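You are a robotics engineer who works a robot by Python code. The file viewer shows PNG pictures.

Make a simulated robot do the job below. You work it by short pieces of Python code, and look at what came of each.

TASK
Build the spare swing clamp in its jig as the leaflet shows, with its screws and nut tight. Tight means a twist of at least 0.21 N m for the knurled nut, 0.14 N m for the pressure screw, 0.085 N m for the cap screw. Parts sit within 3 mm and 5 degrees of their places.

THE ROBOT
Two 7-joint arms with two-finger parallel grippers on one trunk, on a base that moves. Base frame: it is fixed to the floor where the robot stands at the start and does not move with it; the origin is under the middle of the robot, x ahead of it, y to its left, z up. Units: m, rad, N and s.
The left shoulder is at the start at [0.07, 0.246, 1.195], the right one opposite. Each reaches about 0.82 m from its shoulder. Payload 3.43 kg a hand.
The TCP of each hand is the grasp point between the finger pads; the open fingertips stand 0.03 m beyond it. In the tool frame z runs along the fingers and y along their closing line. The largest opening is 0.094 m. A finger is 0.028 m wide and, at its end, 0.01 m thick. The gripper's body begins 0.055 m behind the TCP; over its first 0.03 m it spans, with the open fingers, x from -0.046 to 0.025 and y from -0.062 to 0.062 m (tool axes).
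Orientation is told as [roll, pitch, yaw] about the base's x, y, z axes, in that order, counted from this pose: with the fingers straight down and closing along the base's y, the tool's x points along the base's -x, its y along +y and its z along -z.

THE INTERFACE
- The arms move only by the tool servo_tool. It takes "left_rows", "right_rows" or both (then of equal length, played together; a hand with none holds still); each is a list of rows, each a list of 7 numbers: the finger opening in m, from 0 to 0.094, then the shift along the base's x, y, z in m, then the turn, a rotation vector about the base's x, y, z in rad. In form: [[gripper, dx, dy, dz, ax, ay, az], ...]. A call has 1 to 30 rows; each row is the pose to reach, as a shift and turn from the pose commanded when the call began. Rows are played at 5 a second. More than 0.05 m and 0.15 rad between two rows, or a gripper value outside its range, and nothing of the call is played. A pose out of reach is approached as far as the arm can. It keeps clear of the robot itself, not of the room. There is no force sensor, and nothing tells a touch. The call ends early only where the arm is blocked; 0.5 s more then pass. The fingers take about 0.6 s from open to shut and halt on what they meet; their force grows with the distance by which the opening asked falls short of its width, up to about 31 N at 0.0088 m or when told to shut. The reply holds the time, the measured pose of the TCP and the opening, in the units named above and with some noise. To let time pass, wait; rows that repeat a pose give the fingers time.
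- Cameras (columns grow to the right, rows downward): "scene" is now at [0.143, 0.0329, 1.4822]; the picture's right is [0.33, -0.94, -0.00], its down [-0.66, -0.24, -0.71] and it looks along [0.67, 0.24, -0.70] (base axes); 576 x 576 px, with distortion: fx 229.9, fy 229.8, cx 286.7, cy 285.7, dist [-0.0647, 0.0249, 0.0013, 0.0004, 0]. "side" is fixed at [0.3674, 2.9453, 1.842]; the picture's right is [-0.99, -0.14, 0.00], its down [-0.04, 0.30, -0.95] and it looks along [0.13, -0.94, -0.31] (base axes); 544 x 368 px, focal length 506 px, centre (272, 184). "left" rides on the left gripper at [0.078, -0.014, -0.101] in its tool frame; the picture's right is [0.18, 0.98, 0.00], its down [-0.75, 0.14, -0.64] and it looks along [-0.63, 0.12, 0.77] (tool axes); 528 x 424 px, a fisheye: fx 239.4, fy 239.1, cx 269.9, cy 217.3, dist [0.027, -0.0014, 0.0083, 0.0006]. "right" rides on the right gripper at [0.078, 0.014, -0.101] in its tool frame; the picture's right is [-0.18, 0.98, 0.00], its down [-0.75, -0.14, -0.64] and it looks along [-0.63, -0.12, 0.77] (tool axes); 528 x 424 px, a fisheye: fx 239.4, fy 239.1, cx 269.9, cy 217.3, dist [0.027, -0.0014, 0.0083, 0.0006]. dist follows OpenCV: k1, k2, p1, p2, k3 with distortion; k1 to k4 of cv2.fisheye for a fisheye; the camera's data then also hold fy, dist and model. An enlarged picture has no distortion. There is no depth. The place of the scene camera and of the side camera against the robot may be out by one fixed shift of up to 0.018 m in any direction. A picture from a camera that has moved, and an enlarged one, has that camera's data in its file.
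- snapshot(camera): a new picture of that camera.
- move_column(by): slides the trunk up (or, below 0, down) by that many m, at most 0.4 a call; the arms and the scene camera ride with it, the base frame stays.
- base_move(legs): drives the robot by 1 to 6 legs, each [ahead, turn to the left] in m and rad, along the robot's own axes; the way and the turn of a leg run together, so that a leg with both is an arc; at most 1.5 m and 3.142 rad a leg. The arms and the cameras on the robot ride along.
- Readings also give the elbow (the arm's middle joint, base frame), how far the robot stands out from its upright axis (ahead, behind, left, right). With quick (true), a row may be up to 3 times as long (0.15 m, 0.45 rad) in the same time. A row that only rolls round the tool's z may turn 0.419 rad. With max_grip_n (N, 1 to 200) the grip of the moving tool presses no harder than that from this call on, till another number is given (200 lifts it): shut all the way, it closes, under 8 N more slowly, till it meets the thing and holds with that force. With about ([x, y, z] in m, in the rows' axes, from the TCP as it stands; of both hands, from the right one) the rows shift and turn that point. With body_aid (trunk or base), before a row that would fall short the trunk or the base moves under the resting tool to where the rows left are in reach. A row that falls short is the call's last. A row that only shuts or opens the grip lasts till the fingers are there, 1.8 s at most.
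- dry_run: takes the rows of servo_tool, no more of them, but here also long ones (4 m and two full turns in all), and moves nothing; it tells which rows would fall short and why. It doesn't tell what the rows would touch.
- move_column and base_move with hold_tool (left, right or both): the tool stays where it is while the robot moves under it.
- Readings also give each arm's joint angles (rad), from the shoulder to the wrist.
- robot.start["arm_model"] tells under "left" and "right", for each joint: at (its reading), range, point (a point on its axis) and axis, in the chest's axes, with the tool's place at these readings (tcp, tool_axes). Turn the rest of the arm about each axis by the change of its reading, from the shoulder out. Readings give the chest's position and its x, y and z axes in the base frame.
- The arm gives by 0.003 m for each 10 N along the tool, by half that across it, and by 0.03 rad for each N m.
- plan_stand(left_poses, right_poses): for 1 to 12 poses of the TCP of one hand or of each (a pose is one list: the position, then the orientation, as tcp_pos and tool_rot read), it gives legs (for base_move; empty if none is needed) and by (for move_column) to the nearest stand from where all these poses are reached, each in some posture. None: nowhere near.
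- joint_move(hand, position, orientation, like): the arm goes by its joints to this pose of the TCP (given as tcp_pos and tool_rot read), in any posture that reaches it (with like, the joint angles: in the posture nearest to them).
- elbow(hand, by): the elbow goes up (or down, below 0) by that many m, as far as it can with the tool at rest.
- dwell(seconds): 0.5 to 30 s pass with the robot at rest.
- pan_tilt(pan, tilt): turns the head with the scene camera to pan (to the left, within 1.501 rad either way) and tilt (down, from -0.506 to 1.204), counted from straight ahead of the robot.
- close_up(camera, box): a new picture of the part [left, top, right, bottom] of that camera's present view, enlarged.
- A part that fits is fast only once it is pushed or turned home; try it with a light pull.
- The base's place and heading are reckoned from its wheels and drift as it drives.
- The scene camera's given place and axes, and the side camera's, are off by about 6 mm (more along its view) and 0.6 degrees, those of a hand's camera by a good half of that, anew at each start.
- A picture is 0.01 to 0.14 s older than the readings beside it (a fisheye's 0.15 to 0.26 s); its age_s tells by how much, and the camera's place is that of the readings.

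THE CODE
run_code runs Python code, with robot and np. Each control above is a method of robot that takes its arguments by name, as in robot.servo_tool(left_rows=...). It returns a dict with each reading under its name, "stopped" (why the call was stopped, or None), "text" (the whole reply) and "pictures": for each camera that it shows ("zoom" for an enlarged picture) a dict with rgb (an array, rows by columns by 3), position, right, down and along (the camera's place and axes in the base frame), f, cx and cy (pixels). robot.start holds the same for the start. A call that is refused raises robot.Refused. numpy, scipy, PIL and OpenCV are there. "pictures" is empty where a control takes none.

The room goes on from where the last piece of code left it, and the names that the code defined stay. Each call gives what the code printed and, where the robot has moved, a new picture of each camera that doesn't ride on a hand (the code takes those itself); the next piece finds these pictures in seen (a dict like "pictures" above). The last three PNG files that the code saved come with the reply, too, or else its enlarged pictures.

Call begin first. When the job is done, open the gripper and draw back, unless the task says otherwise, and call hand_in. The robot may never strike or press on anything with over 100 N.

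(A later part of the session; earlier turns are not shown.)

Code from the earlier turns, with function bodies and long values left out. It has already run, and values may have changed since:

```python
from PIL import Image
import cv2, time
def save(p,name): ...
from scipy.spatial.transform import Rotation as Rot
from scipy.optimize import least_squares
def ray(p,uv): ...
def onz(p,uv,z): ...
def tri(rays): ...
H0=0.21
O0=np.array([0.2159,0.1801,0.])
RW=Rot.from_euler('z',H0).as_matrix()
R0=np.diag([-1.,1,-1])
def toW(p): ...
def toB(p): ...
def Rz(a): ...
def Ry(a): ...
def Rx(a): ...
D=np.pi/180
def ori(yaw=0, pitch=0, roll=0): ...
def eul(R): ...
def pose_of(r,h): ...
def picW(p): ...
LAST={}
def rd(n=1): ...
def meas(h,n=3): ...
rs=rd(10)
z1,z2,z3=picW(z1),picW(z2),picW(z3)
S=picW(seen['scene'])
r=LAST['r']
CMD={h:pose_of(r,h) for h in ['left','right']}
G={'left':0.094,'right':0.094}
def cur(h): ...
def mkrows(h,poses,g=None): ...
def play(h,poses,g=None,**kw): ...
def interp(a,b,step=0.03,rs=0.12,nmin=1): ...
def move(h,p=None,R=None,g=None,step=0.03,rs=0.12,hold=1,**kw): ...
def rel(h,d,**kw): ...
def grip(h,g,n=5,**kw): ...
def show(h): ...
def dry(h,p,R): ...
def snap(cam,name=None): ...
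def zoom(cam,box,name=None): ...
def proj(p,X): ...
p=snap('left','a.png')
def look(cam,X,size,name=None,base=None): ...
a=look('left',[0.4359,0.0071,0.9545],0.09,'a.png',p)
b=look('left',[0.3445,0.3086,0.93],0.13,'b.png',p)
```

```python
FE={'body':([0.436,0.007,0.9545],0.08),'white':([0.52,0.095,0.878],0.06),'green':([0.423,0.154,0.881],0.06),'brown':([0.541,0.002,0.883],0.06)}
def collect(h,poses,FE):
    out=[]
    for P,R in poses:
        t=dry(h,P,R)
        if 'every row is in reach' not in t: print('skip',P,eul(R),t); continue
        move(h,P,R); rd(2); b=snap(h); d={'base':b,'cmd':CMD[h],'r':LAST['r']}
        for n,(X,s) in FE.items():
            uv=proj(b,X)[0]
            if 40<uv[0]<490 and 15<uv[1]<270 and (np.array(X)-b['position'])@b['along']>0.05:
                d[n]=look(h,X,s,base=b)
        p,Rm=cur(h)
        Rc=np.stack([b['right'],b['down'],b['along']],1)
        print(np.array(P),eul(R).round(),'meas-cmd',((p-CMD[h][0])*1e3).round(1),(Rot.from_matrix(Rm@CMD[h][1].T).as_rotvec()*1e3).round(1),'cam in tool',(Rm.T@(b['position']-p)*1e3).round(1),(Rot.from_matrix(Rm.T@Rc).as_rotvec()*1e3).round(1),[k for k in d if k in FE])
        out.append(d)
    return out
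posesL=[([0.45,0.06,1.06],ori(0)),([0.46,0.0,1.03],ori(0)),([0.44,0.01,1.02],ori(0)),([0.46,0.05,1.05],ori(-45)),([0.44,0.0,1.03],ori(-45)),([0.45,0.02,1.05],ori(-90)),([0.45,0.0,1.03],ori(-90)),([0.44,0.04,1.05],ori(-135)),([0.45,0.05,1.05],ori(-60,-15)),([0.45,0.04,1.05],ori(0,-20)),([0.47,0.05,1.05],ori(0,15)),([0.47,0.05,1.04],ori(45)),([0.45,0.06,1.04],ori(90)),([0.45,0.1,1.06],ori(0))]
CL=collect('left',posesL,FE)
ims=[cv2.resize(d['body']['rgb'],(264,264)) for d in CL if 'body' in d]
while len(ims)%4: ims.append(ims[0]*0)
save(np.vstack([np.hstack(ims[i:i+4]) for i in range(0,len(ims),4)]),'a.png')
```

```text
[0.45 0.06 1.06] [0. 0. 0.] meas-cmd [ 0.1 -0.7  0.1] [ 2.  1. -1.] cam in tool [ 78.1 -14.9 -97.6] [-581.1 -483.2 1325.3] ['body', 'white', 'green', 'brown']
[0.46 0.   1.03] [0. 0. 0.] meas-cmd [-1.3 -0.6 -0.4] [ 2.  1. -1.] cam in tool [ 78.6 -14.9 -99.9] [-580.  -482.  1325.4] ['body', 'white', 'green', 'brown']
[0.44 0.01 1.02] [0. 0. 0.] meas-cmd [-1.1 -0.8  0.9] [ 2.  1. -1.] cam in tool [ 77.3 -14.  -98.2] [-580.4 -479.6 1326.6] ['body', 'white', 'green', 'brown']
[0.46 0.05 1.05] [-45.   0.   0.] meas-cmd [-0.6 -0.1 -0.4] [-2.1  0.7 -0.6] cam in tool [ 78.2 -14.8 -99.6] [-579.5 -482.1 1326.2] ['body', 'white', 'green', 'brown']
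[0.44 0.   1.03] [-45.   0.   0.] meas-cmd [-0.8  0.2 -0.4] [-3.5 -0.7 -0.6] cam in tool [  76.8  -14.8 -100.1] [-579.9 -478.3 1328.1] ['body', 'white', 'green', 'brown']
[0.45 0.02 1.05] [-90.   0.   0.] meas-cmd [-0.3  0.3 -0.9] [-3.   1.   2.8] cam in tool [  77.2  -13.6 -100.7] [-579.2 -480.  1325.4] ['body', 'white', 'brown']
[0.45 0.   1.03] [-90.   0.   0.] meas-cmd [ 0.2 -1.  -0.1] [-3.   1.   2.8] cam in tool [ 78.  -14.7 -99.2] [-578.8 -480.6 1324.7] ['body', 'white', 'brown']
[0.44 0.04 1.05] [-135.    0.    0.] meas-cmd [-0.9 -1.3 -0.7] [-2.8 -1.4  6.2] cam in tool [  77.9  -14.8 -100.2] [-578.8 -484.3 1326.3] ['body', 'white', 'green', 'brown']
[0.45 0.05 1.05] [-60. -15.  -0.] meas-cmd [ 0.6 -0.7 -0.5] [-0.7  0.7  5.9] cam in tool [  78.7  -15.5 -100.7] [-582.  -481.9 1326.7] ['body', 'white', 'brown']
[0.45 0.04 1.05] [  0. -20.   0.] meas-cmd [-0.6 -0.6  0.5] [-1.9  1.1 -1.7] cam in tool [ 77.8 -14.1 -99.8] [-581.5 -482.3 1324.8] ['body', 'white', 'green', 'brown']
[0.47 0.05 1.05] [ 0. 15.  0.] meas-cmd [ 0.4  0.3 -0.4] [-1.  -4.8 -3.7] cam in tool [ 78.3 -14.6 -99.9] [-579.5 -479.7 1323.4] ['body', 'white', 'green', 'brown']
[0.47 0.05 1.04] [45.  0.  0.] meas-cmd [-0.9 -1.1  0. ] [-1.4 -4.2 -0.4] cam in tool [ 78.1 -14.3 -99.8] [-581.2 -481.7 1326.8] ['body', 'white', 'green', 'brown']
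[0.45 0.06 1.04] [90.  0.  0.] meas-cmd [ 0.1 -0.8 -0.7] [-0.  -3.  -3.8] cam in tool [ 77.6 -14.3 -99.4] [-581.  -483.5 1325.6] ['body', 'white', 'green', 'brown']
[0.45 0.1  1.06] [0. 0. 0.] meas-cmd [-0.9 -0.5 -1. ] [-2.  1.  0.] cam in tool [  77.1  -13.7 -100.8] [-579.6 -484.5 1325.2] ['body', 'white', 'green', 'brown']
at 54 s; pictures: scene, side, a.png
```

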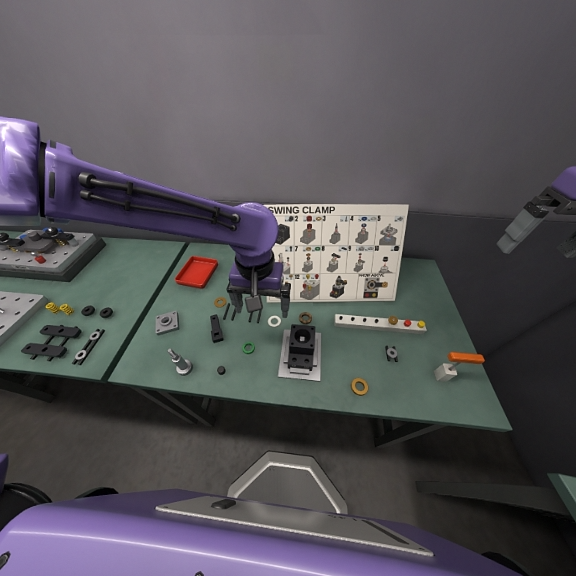

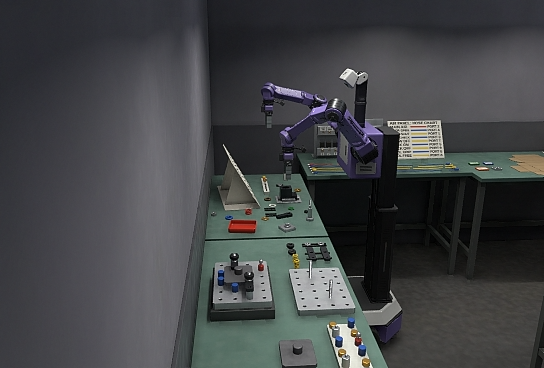

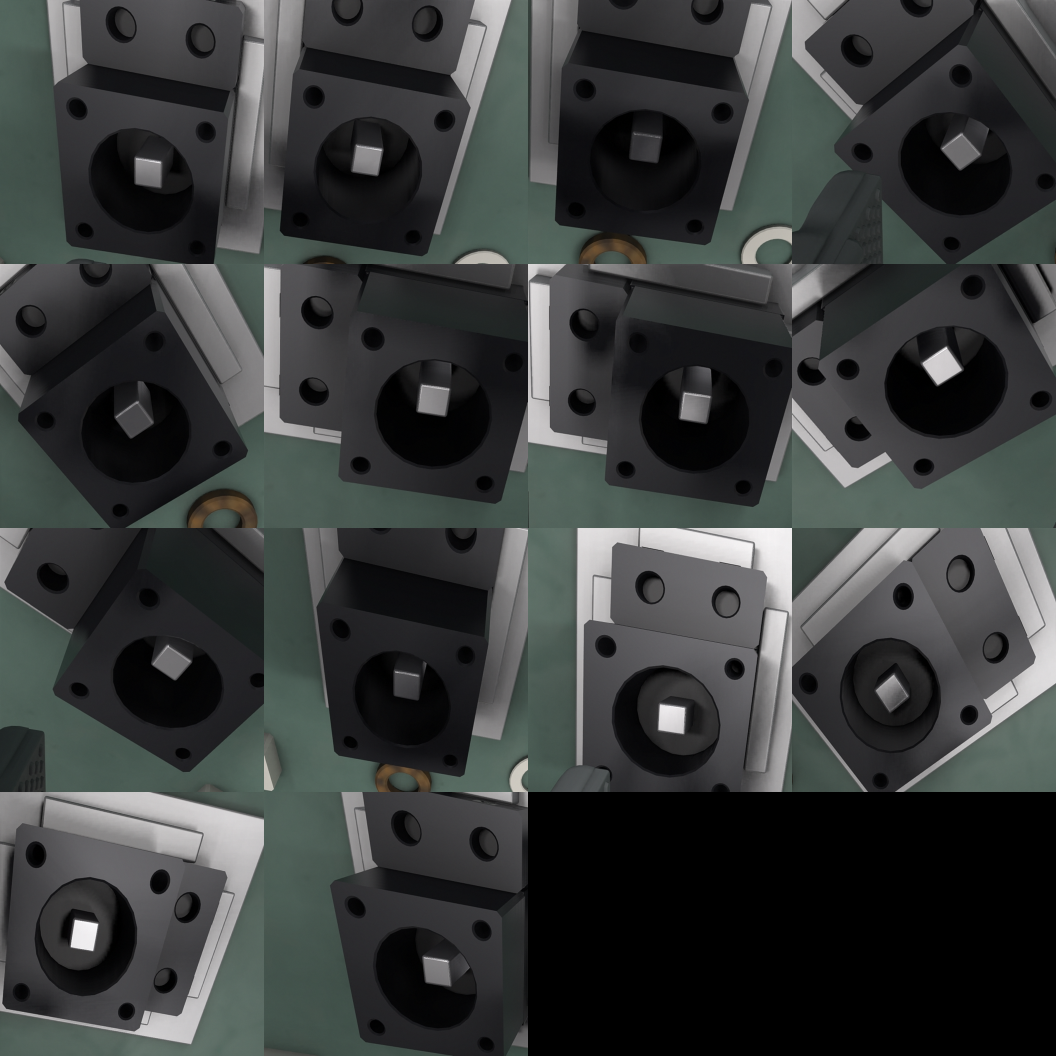

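```python
from scipy.ndimage import map_coordinates, gaussian_filter
from PIL import ImageDraw
def sample(p,X,img=None):
    uv=proj(p,X.reshape(-1,3)); im=p['rgb'] if img is None else img
    m=(uv-0.5+PIXOFF).astype(np.float32).reshape(X.shape[0],-1,2)
    return cv2.remap(im,m[...,0],m[...,1],cv2.INTER_LINEAR)
PIXOFF=0.5
def ortho(p,C,size,n=500,ticks=True,gam=1.0,marks=(),circles=()):
    C=np.array(C,float); s=(np.arange(n)-(n-1)/2)*size/n
    X=np.zeros((n,n,3))+C; X[...,0]-=s[:,None]; X[...,1]-=s[None,:]
    im=sample(p,X)
    if gam!=1: im=(255*(im/255.)**gam).astype(np.uint8)
    if ticks:
        I=Image.fromarray(im); d=ImageDraw.Draw(I); st=0.01 if size>0.035 else 0.005
        if size>0.15: st=0.02
        for k in np.arange(np.ceil((C[0]-size/2)/st),(C[0]+size/2)/st):
            v=(C[0]-k*st)/size*n+(n-1)/2; d.line([0,v,8,v],fill='yellow'); d.text((10,v-5),'%d'%round(k*st*1e3),fill='yellow')
        for k in np.arange(np.ceil((C[1]-size/2)/st),(C[1]+size/2)/st):
            u=(C[1]-k*st)/size*n+(n-1)/2; d.line([u,0,u,8],fill='yellow'); d.text((u-8,10),'%d'%round(k*st*1e3),fill='yellow')
        for m in marks:
            v=(C[0]-m[0])/size*n+(n-1)/2;u=(C[1]-m[1])/size*n+(n-1)/2; d.line([u-5,v,u+5,v],fill='red'); d.line([u,v-5,u,v+5],fill='red')
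        for m,r in circles:
            v=(C[0]-m[0])/size*n+(n-1)/2;u=(C[1]-m[1])/size*n+(n-1)/2; rr=r/size*n; d.ellipse([u-rr,v-rr,u+rr,v+rr],outline='red')
        im=np.array(I)
    return im
def tile(ims,cols,name,sz=None):
    ims=[i['rgb'] if isinstance(i,dict) else i for i in ims]
    if sz: ims=[cv2.resize(i,(sz,sz),interpolation=cv2.INTER_AREA) for i in ims]
    ims=list(ims)
    while len(ims)%cols: ims.append(ims[0]*0)
    save(np.vstack([np.hstack(ims[i:i+cols]) for i in range(0,len(ims),cols)]),name)
tile([ortho(d['body'],[0.436,0.007,0.9545],0.08,280,gam=0.6) for d in CL],4,'a.png')
tile([ortho(d['white'],[0.52,0.095,0.878],0.06,280) for d in CL],4,'b.png')
```

```text
at 54 s; pictures: a.png, b.png
```

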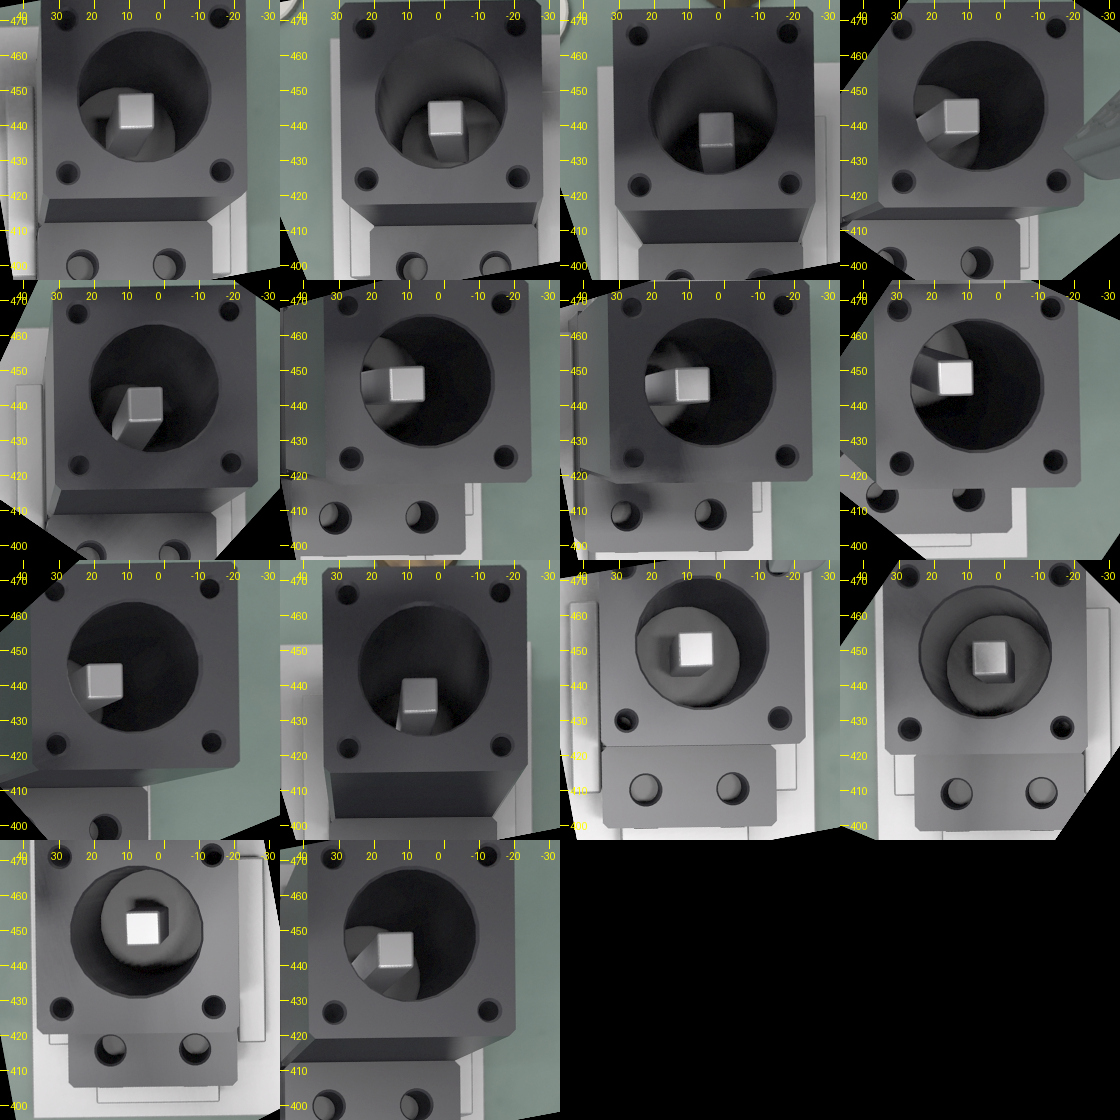

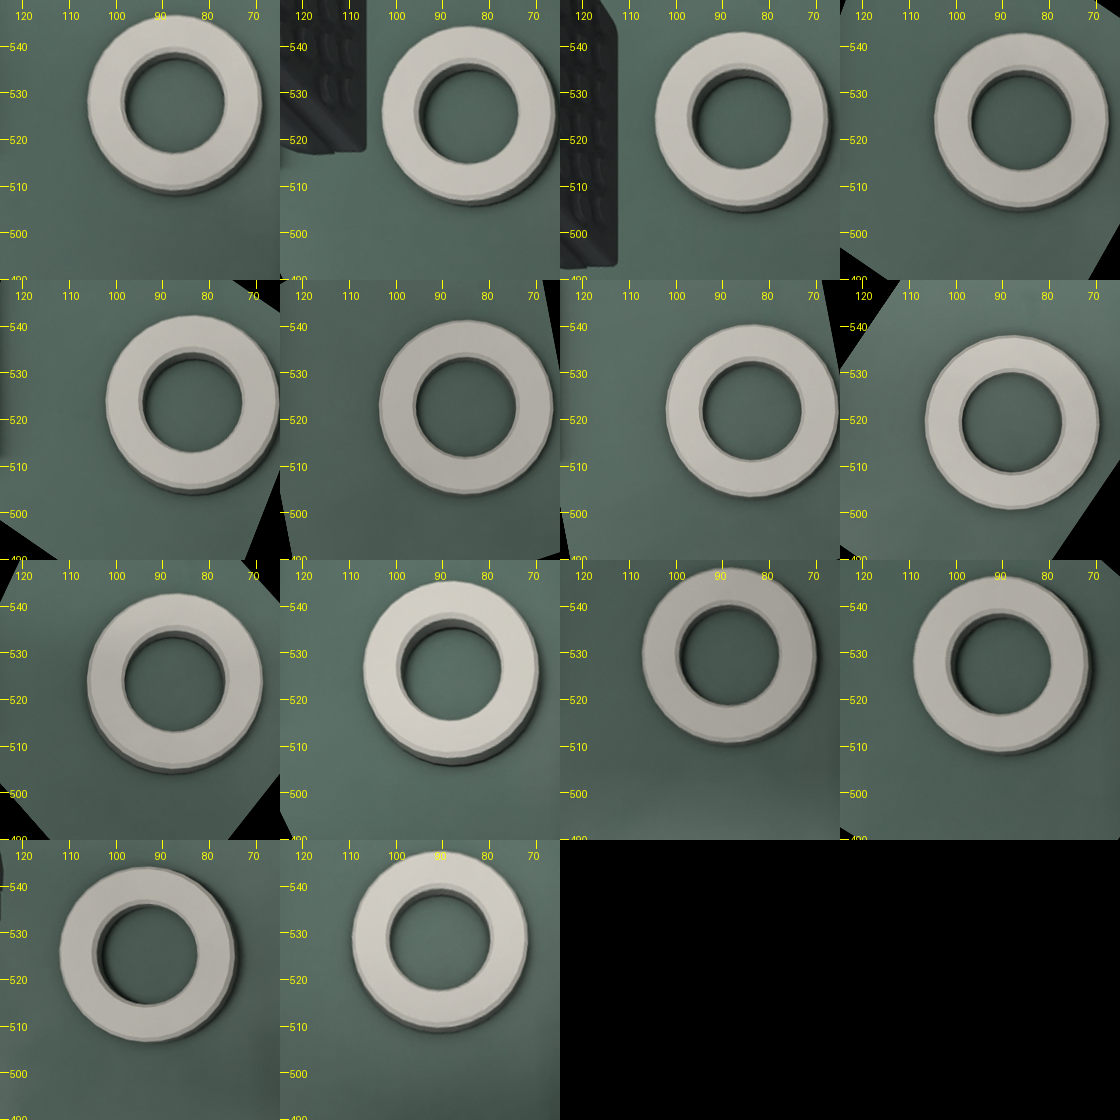

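```python
from scipy.signal import fftconvolve
def chan(p,ch):
    im=p['rgb'].astype(np.float32)
    if ch=='log': return np.log(im.mean(2)+8)
    if ch=='gray': return im.mean(2)/100
    if ch=='rg': return (im[...,0]-im[...,1])/(im.sum(2)+20)*10
    if ch=='gr': return (im[...,1]-im[...,0])/(im.sum(2)+20)*10
    if ch=='br': return (im[...,2]-im[...,1])/(im.sum(2)+20)*10
    if ch=='sat': return (im[...,1]-(im[...,0]+im[...,2])/2)/(im.sum(2)+20)*20
def findcirc(p,C,r,search=0.004,pol=1,ch='log',win=0.0008,arc=None,fixr=False):
    C=np.array(C,float); im=gaussian_filter(chan(p,ch),0.8)
    if search>0:
        res=max(r/40,0.0001); n=int((r+search+0.001)*2/res)|1; s=(np.arange(n)-(n-1)/2)*res
        X=np.zeros((n,n,3))+C; X[...,0]+=s[:,None]; X[...,1]+=s[None,:]
        o=sample(p,X,im); valid=cv2.erode(sample(p,X,np.ones_like(im)),np.ones((7,7)))>0.99
        o=gaussian_filter(o,1.0); gx,gy=np.gradient(o); mg=np.hypot(gx,gy); sc=valid/(mg+np.percentile(mg[valid],90)); gx*=sc; gy*=sc
        m=int(r*2/res+8)|1; t=(np.arange(m)-(m-1)/2)*res; rr=np.hypot(t[:,None],t[None,:])+1e-9
        k=np.exp(-((rr-r)/(max(1.5*res,0.0003)))**2)
        if arc is not None: k*= np.cos(np.arctan2(t[None,:],t[:,None])-arc[0]*D)>np.cos(arc[1]*D)
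        sc=fftconvolve(gx,(k*t[:,None]/rr)[::-1,::-1],'same')+fftconvolve(gy,(k*t[None,:]/rr)[::-1,::-1],'same')
        sc=sc*pol if pol else abs(sc)
        sc[np.hypot(s[:,None],s[None,:])>search]=-1e9
        i,j=np.unravel_index(sc.argmax(),sc.shape); C=C+[s[i],s[j],0]
    for it in range(2):
        th=np.linspace(0,2*np.pi,90,endpoint=False) if arc is None else np.linspace(arc[0]-arc[1],arc[0]+arc[1],70)*D
        rs=r+np.linspace(-win,win,41)
        X=np.zeros((len(th),41,3))+C; X[...,0]+=np.cos(th)[:,None]*rs; X[...,1]+=np.sin(th)[:,None]*rs
        o=sample(p,X,im); v=sample(p,X,np.ones_like(im)).min(1)>0.99
        g=np.gradient(gaussian_filter(o,(0.7,1.5)),axis=1); g=g*pol if pol else abs(g)
        j=g.argmax(1); w=g.max(1); ok=v&(j>0)&(j<40)&(w>0.2*np.median(w))
        if ok.sum()<15: return None
        E=X[np.arange(len(th)),j][ok]
        f=least_squares(lambda x:(np.hypot(E[:,0]-x[0],E[:,1]-x[1])-(r if fixr else x[2]))*1e3,[C[0],C[1],r],loss='cauchy',f_scale=0.08,x_scale=1e-3)
        C=np.array([f.x[0],f.x[1],C[2]]); r=r if fixr else f.x[2]
    return dict(C=C,r=r,inl=float((abs(f.fun)<0.15).sum()/len(th)),uv=proj(p,C)[0],E=E[abs(f.fun)<0.25])
def feats(data,zb=0.9545):
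    obs=[]
    for i,d in enumerate(data):
        row={}
        b=findcirc(d['body'],[0.446,0.007,zb],0.0187,0.008,1,win=0.001)
        if b:
            row['bore']=('body',b)
            for k,(sx,sy) in enumerate([(1,1),(1,-1),(-1,1),(-1,-1)]):
                f=findcirc(d['body'],b['C']+[sx*0.022,sy*0.022,0],0.0034,0.002,1,win=0.0005)
                if f: row['h%d'%k]=('body',f)
        if 'white' in d:
            f=findcirc(d['white'],[0.525,0.087,0.878],0.0186,0.012,-1)
            if f: row['white']=('white',f)
        if 'green' in d:
            f=findcirc(d['green'],[0.428,0.149,0.881],0.0165,0.012,-1,ch='sat',win=0.0012)
            if f: row['green']=('green',f)
        print(i,{k:(round(v[1]['r']*1e3,2),round(v[1]['inl'],2)) for k,v in row.items()})
        obs.append(row)
    return obs
OL=feats(CL)
```

```text
0 {'bore': (np.float64(18.74), 0.6), 'h0': (np.float64(3.49), 0.59), 'h1': (np.float64(3.43), 0.76), 'h2': (np.float64(3.5), 0.86), 'h3': (np.float64(3.5), 0.82), 'white': (np.float64(18.74), 1.0), 'green': (np.float64(16.08), 0.91)}
1 {'bore': (np.float64(19.01), 0.6), 'h0': (np.float64(3.37), 0.59), 'h1': (np.float64(3.08), 0.68), 'h2': (np.float64(3.45), 0.89), 'h3': (np.float64(3.46), 0.8), 'white': (np.float64(18.65), 1.0), 'green': (np.float64(16.1), 0.76)}
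2 {'bore': (np.float64(18.72), 0.38), 'h0': (np.float64(3.36), 0.64), 'h1': (np.float64(3.42), 0.84), 'h2': (np.float64(3.44), 0.8), 'h3': (np.float64(3.23), 0.68), 'white': (np.float64(18.59), 1.0), 'green': (np.float64(16.03), 0.82)}
3 {'bore': (np.float64(18.47), 0.74), 'h0': (np.float64(3.33), 0.63), 'h1': (np.float64(3.39), 0.67), 'h2': (np.float64(3.51), 1.0), 'h3': (np.float64(3.45), 0.79), 'white': (np.float64(18.69), 1.0), 'green': (np.float64(16.09), 0.64)}
4 {'bore': (np.float64(18.27), 0.97), 'h0': (np.float64(3.36), 0.57), 'h1': (np.float64(3.37), 0.51), 'h2': (np.float64(2.99), 0.79), 'h3': (np.float64(3.25), 0.64), 'white': (np.float64(18.63), 1.0), 'green': (np.float64(16.96), 0.36)}
5 {'bore': (np.float64(18.68), 0.61), 'h0': (np.float64(2.85), 0.97), 'h1': (np.float64(3.42), 0.7), 'h2': (np.float64(3.5), 1.0), 'h3': (np.float64(3.48), 0.99), 'white': (np.float64(18.67), 1.0)}
6 {'bore': (np.float64(18.2), 0.86), 'h0': (np.float64(2.81), 0.76), 'h1': (np.float64(3.3), 0.57), 'h2': (np.float64(3.0), 0.77), 'h3': (np.float64(3.42), 0.88), 'white': (np.float64(18.5), 1.0)}
7 {'bore': (np.float64(18.62), 0.71), 'h0': (np.float64(3.5), 0.9), 'h1': (np.float64(3.41), 0.74), 'h2': (np.float64(3.48), 1.0), 'h3': (np.float64(3.44), 1.0), 'white': (np.float64(18.69), 1.0), 'green': (np.float64(16.2), 0.76)}
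8 {'bore': (np.float64(18.59), 0.94), 'h0': (np.float64(2.81), 0.64), 'h1': (np.float64(3.47), 0.49), 'h2': (np.float64(3.36), 0.64), 'h3': (np.float64(3.48), 0.79), 'white': (np.float64(18.81), 1.0)}
9 {'bore': (np.float64(18.48), 0.69), 'h0': (np.float64(3.48), 0.84), 'h1': (np.float64(3.44), 0.63), 'h2': (np.float64(3.35), 0.6), 'h3': (np.float64(3.42), 0.77), 'white': (np.float64(18.88), 1.0), 'green': (np.float64(16.21), 1.0)}
10 {'bore': (np.float64(18.79), 0.42), 'h0': (np.float64(3.52), 0.37), 'h1': (np.float64(3.63), 0.56), 'h2': (np.float64(3.48), 1.0), 'h3': (np.float64(3.49), 1.0), 'white': (np.float64(18.73), 1.0), 'green': (np.float64(16.07), 0.92)}
11 {'bore': (np.float64(19.11), 0.88), 'h0': (np.float64(3.26), 0.67), 'h1': (np.float64(3.5), 0.98), 'h2': (np.float64(3.45), 1.0), 'h3': (np.float64(3.46), 1.0), 'white': (np.float64(18.82), 1.0), 'green': (np.float64(16.24), 0.82)}
12 {'bore': (np.float64(19.03), 0.92), 'h0': (np.float64(3.47), 1.0), 'h1': (np.float64(3.46), 1.0), 'h2': (np.float64(3.44), 0.91), 'h3': (np.float64(3.43), 1.0), 'white': (np.float64(18.79), 1.0), 'green': (np.float64(16.31), 0.72)}
13 {'bore': (np.float64(18.9), 0.67), 'h0': (np.float64(3.48), 0.92), 'h1': (np.float64(3.48), 0.77), 'h2': (np.float64(3.52), 0.98), 'h3': (np.float64(3.48), 0.78), 'white': (np.float64(18.88), 1.0), 'green': (np.float64(16.16), 0.9)}
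at 54 s; pictures: none, as the robot has not moved
```

```python
def campose(d,src,nom):
    b=d['base']
    if src=='cam': return b['position'],np.stack([b['right'],b['down'],b['along']],1)
    p,R=b['tcp'] if src=='tcp' else d['cmd']
    return p+R@nom[0],R@nom[1]
def nominal(data):
    ts=[];Rs=[]
    for d in data:
        b=d['base'];p,R=b['tcp']; ts.append(R.T@(b['position']-p)); Rs.append(R.T@np.stack([b['right'],b['down'],b['along']],1))
    return np.mean(ts,0),Rot.from_matrix(Rs).mean().as_matrix()
def bundle(data,obs,src,free=0,verbose=True):
    nom=nominal(data); names=sorted({k for o in obs for k in o})
    X0=np.array([np.mean([o[k][1]['C'] for o in obs if k in o],0) for k in names])
    def res(x):
        out=[]; Xs=X0+x[6:6+3*len(names)].reshape(-1,3)*1e-3; ex=x[6+3*len(names):]
        for i,(d,o) in enumerate(zip(data,obs)):
            c,Rc=campose(d,src,nom); c=c+Rc@x[:3]*1e-3; Rc=Rc@Rot.from_rotvec(x[3:6]*1e-3).as_matrix()
            if free: c=c+ex[6*i:6*i+3]*1e-3; Rc=Rot.from_rotvec(ex[6*i+3:6*i+6]*1e-3).as_matrix()@Rc
            for k,(im,f) in o.items():
                p=d[im]; v=np.array([(f['uv'][0]-p['cx'])/p['f'],(f['uv'][1]-p['cy'])/p['f'],1]); v/=np.linalg.norm(v)
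                q=Rc.T@(Xs[names.index(k)]-c); e=q-v*(q@v); out+=list(e*1e3*min(1,f['inl']/0.8))
        if free: out+=list((ex.reshape(-1,6)*np.array([1,1,1,.3,.3,.3])*free).ravel())
        return np.array(out)
    f=least_squares(res,np.zeros(6+3*len(names)+(6*len(data) if free else 0)),loss='soft_l1',f_scale=0.3)
    Xs=X0+f.x[6:6+3*len(names)].reshape(-1,3)*1e-3
    n=sum(len(o) for o in obs)
    print(src,'rms mm',np.sqrt((f.fun[:3*n]**2).sum()/n).round(3),'corr',f.x[:6].round(2))
    if verbose:
        for k,X in zip(names,Xs): print('  ',k,(X*1e3).round(2))
        if free: print(f.x[6+3*len(names):].reshape(-1,6).round(2))
    return f.x[:6]*1e-3,dict(zip(names,Xs)),nom
for src in ['cam','tcp','cmd']: bundle(CL,OL,src)
o=bundle(CL,OL,'cam',free=0.2); o=bundle(CL,OL,'cmd',free=0.2)
```

```text
cam rms mm 0.711 corr [-0.64 -3.34 -4.11  7.92  5.37 12.  ]
   bore [447.67   3.46 935.97]
   green [432.1  150.3  867.38]
   h0 [471.56  27.58 936.64]
   h1 [471.64 -20.38 937.02]
   h2 [423.56  27.26 936.67]
   h3 [423.9  -20.65 936.99]
   white [528.35  91.5  863.44]
tcp rms mm 0.697 corr [-0.4  -3.08 -3.8   8.15  7.57  3.23]
   bore [448.16   3.32 935.85]
   green [431.51 149.77 867.01]
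   h0 [471.75  27.58 936.73]
   h1 [472.38 -20.35 936.8 ]
   h2 [423.86  26.93 936.59]
   h3 [424.6  -21.03 936.78]
   white [528.    91.75 863.34]
cmd rms mm 0.506 corr [-0.88 -4.12 -4.28  4.6  10.99  1.72]
   bore [448.42   4.01 935.83]
   green [431.77 150.95 866.52]
   h0 [472.19  28.41 936.45]
   h1 [472.77 -19.58 937.03]
   h2 [424.16  27.51 936.41]
   h3 [424.92 -20.47 936.82]
   white [528.11  92.79 864.06]
cam rms mm 0.124 corr [-0.15 -4.36 -2.65  6.84  6.02  6.06]
   bore [447.77   3.81 935.32]
   green [431.77 149.58 867.06]
   h0 [471.44  27.86 936.04]
   h1 [471.85 -19.84 936.28]
   h2 [423.72  27.33 935.99]
   h3 [424.24 -20.37 936.28]
   white [527.53  91.58 863.42]
[[-0.85  0.28  0.98  2.13  0.17  0.22]
 [ 0.52  0.89  0.34 -0.44 -1.5   0.09]
 [-0.19 -0.17  0.27 -0.48 -2.86 -0.51]
 [ 0.84 -0.39  0.26 -1.12 -0.69  6.11]
 [ 0.41  0.08 -0.13  1.44  1.65 -1.27]
 [-0.24 -0.08 -0.35  0.16  1.11 -0.9 ]
 [-0.57 -0.14  0.33  1.66 -0.34 -0.36]
 [ 0.32  0.16 -0.22 -1.14 -0.39 -0.17]
 [ 0.09 -0.16 -0.85  0.11  0.67 -1.12]
 [-0.26 -0.32 -0.42 -0.73  0.7   0.02]
 [-0.33 -0.37  0.14 -0.08  0.23 -0.86]
 [ 0.59  0.59 -0.36 -0.07 -0.19  0.88]
 [ 0.05 -0.14  0.33  0.15  0.68  0.4 ]
 [-0.37 -0.09 -0.28 -0.12  0.6  -0.81]]
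cmd rms mm 0.127 corr [ 0.06 -4.41 -2.25  5.56  7.52  1.15]
   bore [448.62   4.47 936.29]
   green [432.03 149.51 868.01]
   h0 [472.07  28.53 937.03]
   h1 [472.68 -18.94 937.36]
   h2 [424.57  27.78 936.87]
   h3 [425.29 -19.71 937.24]
   white [527.52  92.09 864.93]
[[-0.42 -0.17 -0.32  1.9   0.49 -1.13]
 [-0.56  0.23  0.6   1.01 -0.04 -0.29]
 [-0.12 -0.09  0.19  2.16 -1.13 -1.02]
 [ 0.32 -0.17  0.04 -1.51  0.5   4.56]
 [ 0.57  0.14  0.03  2.03  0.31 -2.59]
 [ 0.51  0.19 -0.24  0.3   0.41  1.58]
 [-0.18 -0.2   0.    1.27  0.37  2.03]
 [-0.29  0.07 -0.33 -2.38  1.03  2.05]
 [-0.05 -0.12 -0.05  0.48  0.31  1.24]
 [-0.19 -0.24  0.48 -0.46  0.28  0.63]
 [-0.08  0.21 -0.05  0.1  -1.32 -2.24]
 [ 0.09  0.15 -0.08 -0.93 -1.51 -0.31]
 [ 0.43  0.11 -0.23 -0.79 -1.45 -3.27]
 [-0.01 -0.1   0.01 -2.35  0.5  -0.9 ]]
at 54 s; pictures: none, as the robot has not moved
```

```python
move('left',[0.42,0.36,1.12],ori(0))
move('right',[0.5,-0.2,1.15],ori(0)); show('right')
FE={'body':([0.448,0.004,0.9365],0.095),'white':([0.528,0.092,0.8635],0.065),'green':([0.432,0.150,0.867],0.06),'brass':([0.36,-0.157,0.866],0.07)}
posesR=[([0.45,-0.05,1.05],ori(0)),([0.46,0.0,1.03],ori(0)),([0.47,0.03,1.02],ori(0)),([0.46,-0.03,1.05],ori(45)),([0.45,0.0,1.02],ori(45)),([0.45,0.0,1.05],ori(90)),([0.45,0.03,1.02],ori(90)),([0.44,0.0,1.05],ori(135)),([0.45,0.0,1.04],ori(60,-20)),([0.45,0.0,1.04],ori(0,-25)),([0.47,0.0,1.04],ori(0,20)),([0.47,-0.02,1.04],ori(-45)),([0.45,-0.02,1.04],ori(-90)),([0.45,-0.08,1.06],ori(0))]
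CR=collect('right',posesR,FE)
tile([ortho(d['body'],[0.448,0.004,0.9365],0.08,280,gam=0.6) for d in CR if 'body' in d],4,'a.png')
```

```text
right at [ 0.5001 -0.2015  1.1496] ypr [0.06 0.17 0.11] open 0.0942 | meas-cmd mm [ 0.1 -1.5 -0.4] q [1.562, 0.82, 1.981, 1.737, 0.579, 2.59, 3.03]
skip [0.45, -0.05, 1.05] [0. 0. 0.] right hand would fall short: row 1 (row 1: joint 6, 7 at its end (1 is at the shoulder); short by 0.071 m and 0.0 rad; another posture of the arm reaches the last pose; with body_aid the robot looks for a place from which the rows are in reach)
skip [0.46, 0.0, 1.03] [0. 0. 0.] right hand would fall short: row 1 (row 1: joint 6, 7 at its end (1 is at the shoulder); short by 0.104 m and 0.0 rad; another posture of the arm reaches the last pose; with body_aid the robot looks for a place from which the rows are in reach)
skip [0.47, 0.03, 1.02] [0. 0. 0.] right hand would fall short: row 1 (row 1: joint 6, 7 at its end (1 is at the shoulder); short by 0.111 m and 0.0 rad; another posture of the arm reaches the last pose; with body_aid the robot looks for a place from which the rows are in reach)
[ 0.46 -0.03  1.05] [45.  0.  0.] meas-cmd [ 0.3  0.3 -0.2] [ 4.2  1.4 -1.4] cam in tool [  77.9   14.3 -101.1] [-505.  -610.2 1677.2] ['body', 'white', 'green']
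[0.45 0.   1.02] [45.  0.  0.] meas-cmd [ 0.4  0.5 -1.5] [ 3.5  0.7 -1.4] cam in tool [  78.7   14.3 -101.7] [-506.2 -609.  1677.9] ['body', 'white', 'green']
[0.45 0.   1.05] [90.  0.  0.] meas-cmd [-0.9 -1.4  0.1] [ 0.   3.  -3.8] cam in tool [ 77.5  12.7 -99.6] [-508.3 -612.3 1677.4] ['body', 'white', 'green']
[0.45 0.03 1.02] [90.  0.  0.] meas-cmd [-1.2 -0.5  0.8] [ 0.   3.  -3.8] cam in tool [  77.9   13.5 -100.3] [-505.5 -611.1 1676.9] ['body', 'white', 'green']
[0.44 0.   1.05] [135.   0.   0.] meas-cmd [-0.  -0.  -0.5] [ 1.4  2.8 -7.2] cam in tool [  77.7   14.1 -102.2] [-504.3 -609.2 1674.4] ['body', 'white', 'green', 'brass']
[0.45 0.   1.04] [ 60. -20.   0.] meas-cmd [-0.9 -0.8  1. ] [ 3.  -0.7 -3.9] cam in tool [  76.5   12.3 -100.6] [-506.5 -609.1 1674.4] ['body', 'white', 'green']
[0.45 0.   1.04] [  0. -25.   0.] meas-cmd [ 1.7 -0.1 -1.3] [ 0.8  4.3 27.4] cam in tool [ 77.   14.1 -98.8] [-506.8 -610.5 1673.6] ['body', 'white', 'green', 'brass']
skip [0.47, 0.0, 1.04] [ 0. 20.  0.] right hand would fall short: row 1 (row 1: joint 6, 7 at its end (1 is at the shoulder); short by 0.017 m and 0.716 rad; another posture of the arm reaches the last pose; with body_aid the robot looks for a place from which the rows are in reach)
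skip [0.47, -0.02, 1.04] [-45.   0.   0.] right hand would fall short: row 1 (row 1: joint 6, 7 at its end (1 is at the shoulder); short by 0.027 m and 0.89 rad; another posture of the arm reaches the last pose; with body_aid the robot looks for a place from which the rows are in reach)
skip [0.45, -0.02, 1.04] [-90.   0.   0.] right hand would fall short: row 1 (row 1: joint 6, 7 at its end (1 is at the shoulder); short by 0.02 m and 1.606 rad; another posture of the arm reaches the last pose; with body_aid the robot looks for a place from which the rows are in reach)
skip [0.45, -0.08, 1.06] [0. 0. 0.] right hand would fall short: row 1 (row 1: joint 6, 7 at its end (1 is at the shoulder); short by 0.073 m and 0.401 rad; another posture of the arm reaches the last pose; with body_aid the robot looks for a place from which the rows are in reach)
at 79 s; pictures: scene, side, a.png
```

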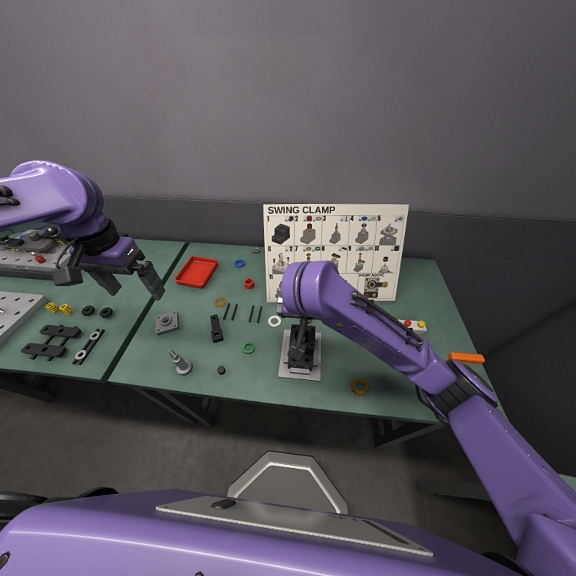

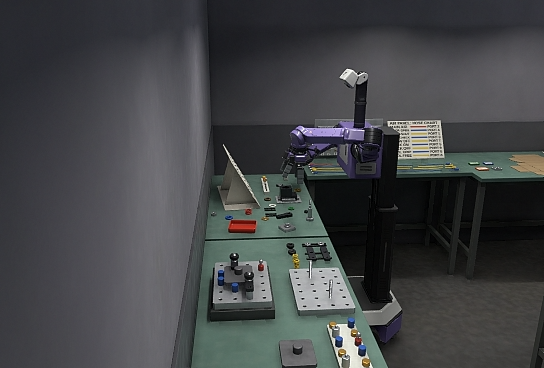

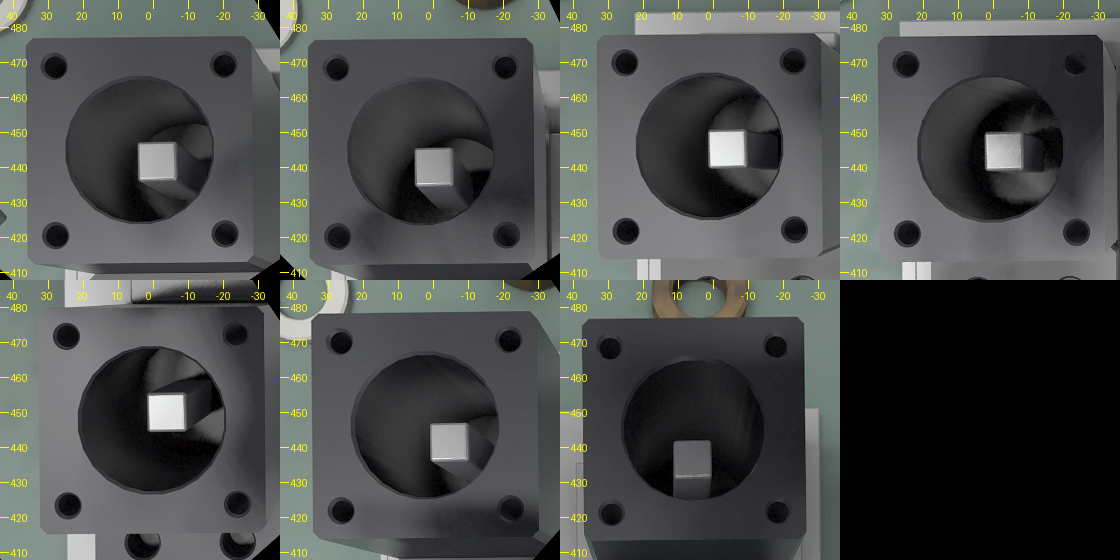

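```python
move('right',[0.45,-0.05,1.15],ori(45,0)); move('right',[0.43,-0.25,1.16],ori(45,0)); show('right'); show('left')
AM=robot.start['arm_model']
def chest():
    r=LAST['r']; return toW(r['chest position']), RW.T@np.array(r['chest axes']).T
def fk(h,q,pts=False):
    m=AM[h]; T=np.eye(4); P=[]
    for i in range(7):
        P.append(T[:3,:3]@m['point'][i]+T[:3,3])
        a=np.array(m['axis'][i]); a/=np.linalg.norm(a); R=Rot.from_rotvec(a*(q[i]-m['at'][i])).as_matrix(); A=np.eye(4); A[:3,:3]=R; A[:3,3]=m['point'][i]-R@m['point'][i]; T=T@A
    c,Rc=chest(); p=c+Rc@(T[:3,:3]@m['tcp']+T[:3,3]); R=Rc@T[:3,:3]@np.array(m['tool_axes']).T
    if pts: return p,R,np.array([c+Rc@x for x in P])
    return p,R
def ik(h,p,R,q0,w=0.002):
    rg=np.array(AM[h]['range']); q0=np.clip(q0,rg[:,0]+.01,rg[:,1]-.01)
    def f(q):
        a,B=fk(h,q); return np.r_[(a-p),Rot.from_matrix(B@R.T).as_rotvec()*0.2,(q-q0)*w]
    s=least_squares(f,q0,bounds=(rg[:,0],rg[:,1])); return s.x,np.linalg.norm(s.fun[:6])
for h in CMD:
    p,R,P=fk(h,LAST['r'][h+'_joint angles'],True); print(h,p,eul(R),P[3],toW(LAST['r'][h+'_elbow']))
rng=np.random.default_rng(0); rg=np.array(AM['right']['range'])
sol=[]
for i in range(40):
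    q,e=ik('right',np.array([0.45,0,1.0]),ori(45),rng.uniform(rg[:,0],rg[:,1]),w=1e-4)
    if e<1e-3: sol.append(np.r_[q,fk('right',q,True)[2][3]])
sol=np.array(sol); print(sol[np.argsort(-sol[:,-1])].round(2))
```

```text
right at [ 0.432  -0.2516  1.1588] ypr [46.18 -0.06  0.86] open 0.0942 | meas-cmd mm [ 2.  -1.6 -1.2] q [1.623, 1.11, 1.963, 2.004, 0.777, 2.555, 2.271]
left at [0.4196 0.3607 1.1191] ypr [-0.    0.06 -0.11] open 0.0943 | meas-cmd mm [-0.4  0.7 -0.9] q [2.96, 1.098, 0.316, 2.011, -0.555, -1.768, 1.065]
left [0.4205 0.3611 1.1206] [-0.0708 -0.1463 -0.1369] [0.1168 0.5041 1.3306] [0.1183 0.5048 1.3291]
right [ 0.4309 -0.2507  1.1589] [46.223   0.0272  0.8947] [ 0.2324 -0.4875  1.2172] [ 0.2318 -0.4872  1.2169]
[[ 2.57 -0.3   0.48  1.75  2.86  0.88  2.74  0.24 -0.14  1.41]
 [ 2.55 -0.25  0.51  1.75  0.1  -0.88  0.12  0.25 -0.15  1.41]
 [ 2.62 -0.4   0.42  1.75  0.39 -0.89 -0.09  0.23 -0.12  1.41]
 [ 2.51 -0.19  0.56  1.75  2.63  0.9   2.89  0.26 -0.17  1.41]
 [ 2.46 -0.11  0.61  1.75 -0.18 -0.93  0.33  0.27 -0.19  1.4 ]
 [ 2.45 -0.1   0.62  1.75  2.44  0.94  3.    0.28 -0.19  1.4 ]
 [ 2.3   0.08  0.79  1.75 -0.5  -1.08  0.62  0.31 -0.24  1.37]
 [ 2.2   0.16  0.89  1.75 -0.62 -1.18  0.74  0.32 -0.26  1.35]
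 [ 2.05  0.27  1.05  1.75 -0.76 -1.35  0.88  0.34 -0.29  1.32]
 [ 1.81  0.36  1.3   1.75 -0.9  -1.62  1.06  0.35 -0.31  1.26]
 [ 1.69  0.38  1.42  1.75 -0.94 -1.74  1.12  0.35 -0.32  1.23]
 [ 1.6   0.39  1.52  1.75 -0.97 -1.85  1.18  0.36 -0.32  1.2 ]
 [ 1.39  0.38  1.74  1.75  0.7   2.1   3.    0.35 -0.32  1.15]
 [ 1.22  0.34  1.91  1.75 -1.01 -2.32  1.4   0.35 -0.31  1.11]
 [ 1.19  0.33  1.95  1.75 -1.   -2.37  1.43  0.34 -0.31  1.1 ]
 [ 1.1   0.29  2.04  1.75 -0.98 -2.52  1.51  0.34 -0.3   1.08]
 [ 1.07  0.28  2.07  1.75  0.07  2.58  2.59  0.33 -0.29  1.07]
 [ 1.    0.23  2.15  1.75 -0.16  2.75  2.4   0.33 -0.28  1.06]
 [ 0.96  0.21  2.19  1.75 -0.3   2.86  2.28  0.32 -0.28  1.05]]
at 84 s; pictures: scene, side
```

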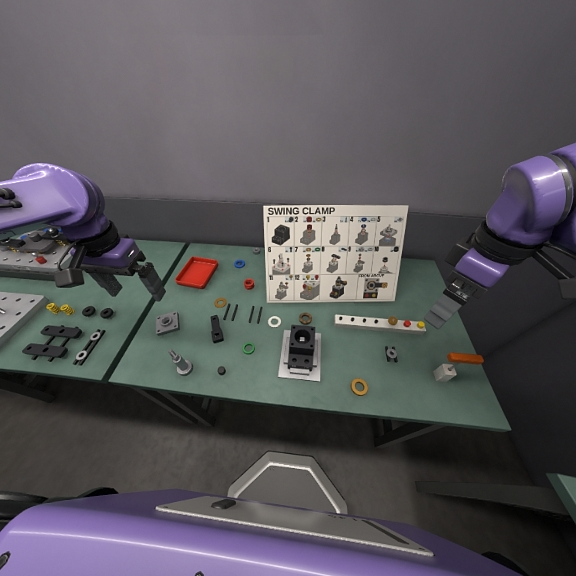

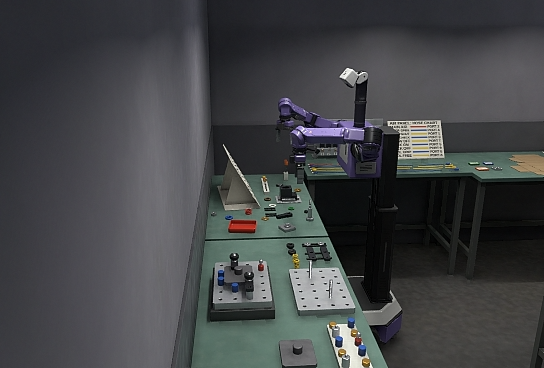

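```python
def jmove(h,p,R,like):
    rot=Rot.from_matrix(RW@R@R0).as_euler('xyz')
    r=robot.joint_move(hand=h,position=[float(x) for x in toB(p)],orientation=[float(x) for x in rot],like=[float(x) for x in like]); LAST['r']=r
    print(r['stopped']); CMD[h]=(np.array(p,float),R) if not r['stopped'] else cur(h); return r
P=np.array([0.42,-0.25,1.15]); q,e=ik('right',P,ori(45),[2.5,0.4,0.6,2.0,-0.5,-1.4,0.6]); print(q,e,fk('right',q,True)[2][3])
r=jmove('right',P,ori(45),q); show('right')
```

```text
[ 2.8961  0.846   0.484   2.0668 -0.3883 -1.6407  0.4183] 1.7476721099930598e-05 [ 0.154  -0.4492  1.3877]
None
right at [ 0.4192 -0.2507  1.1494] ypr [44.98 -0.17  0.17] open 0.0942 | meas-cmd mm [-0.8 -0.7 -0.6] q [2.819, 0.93, 0.593, 2.063, -0.415, -1.735, 0.51]
at 89 s; pictures: scene, side
```

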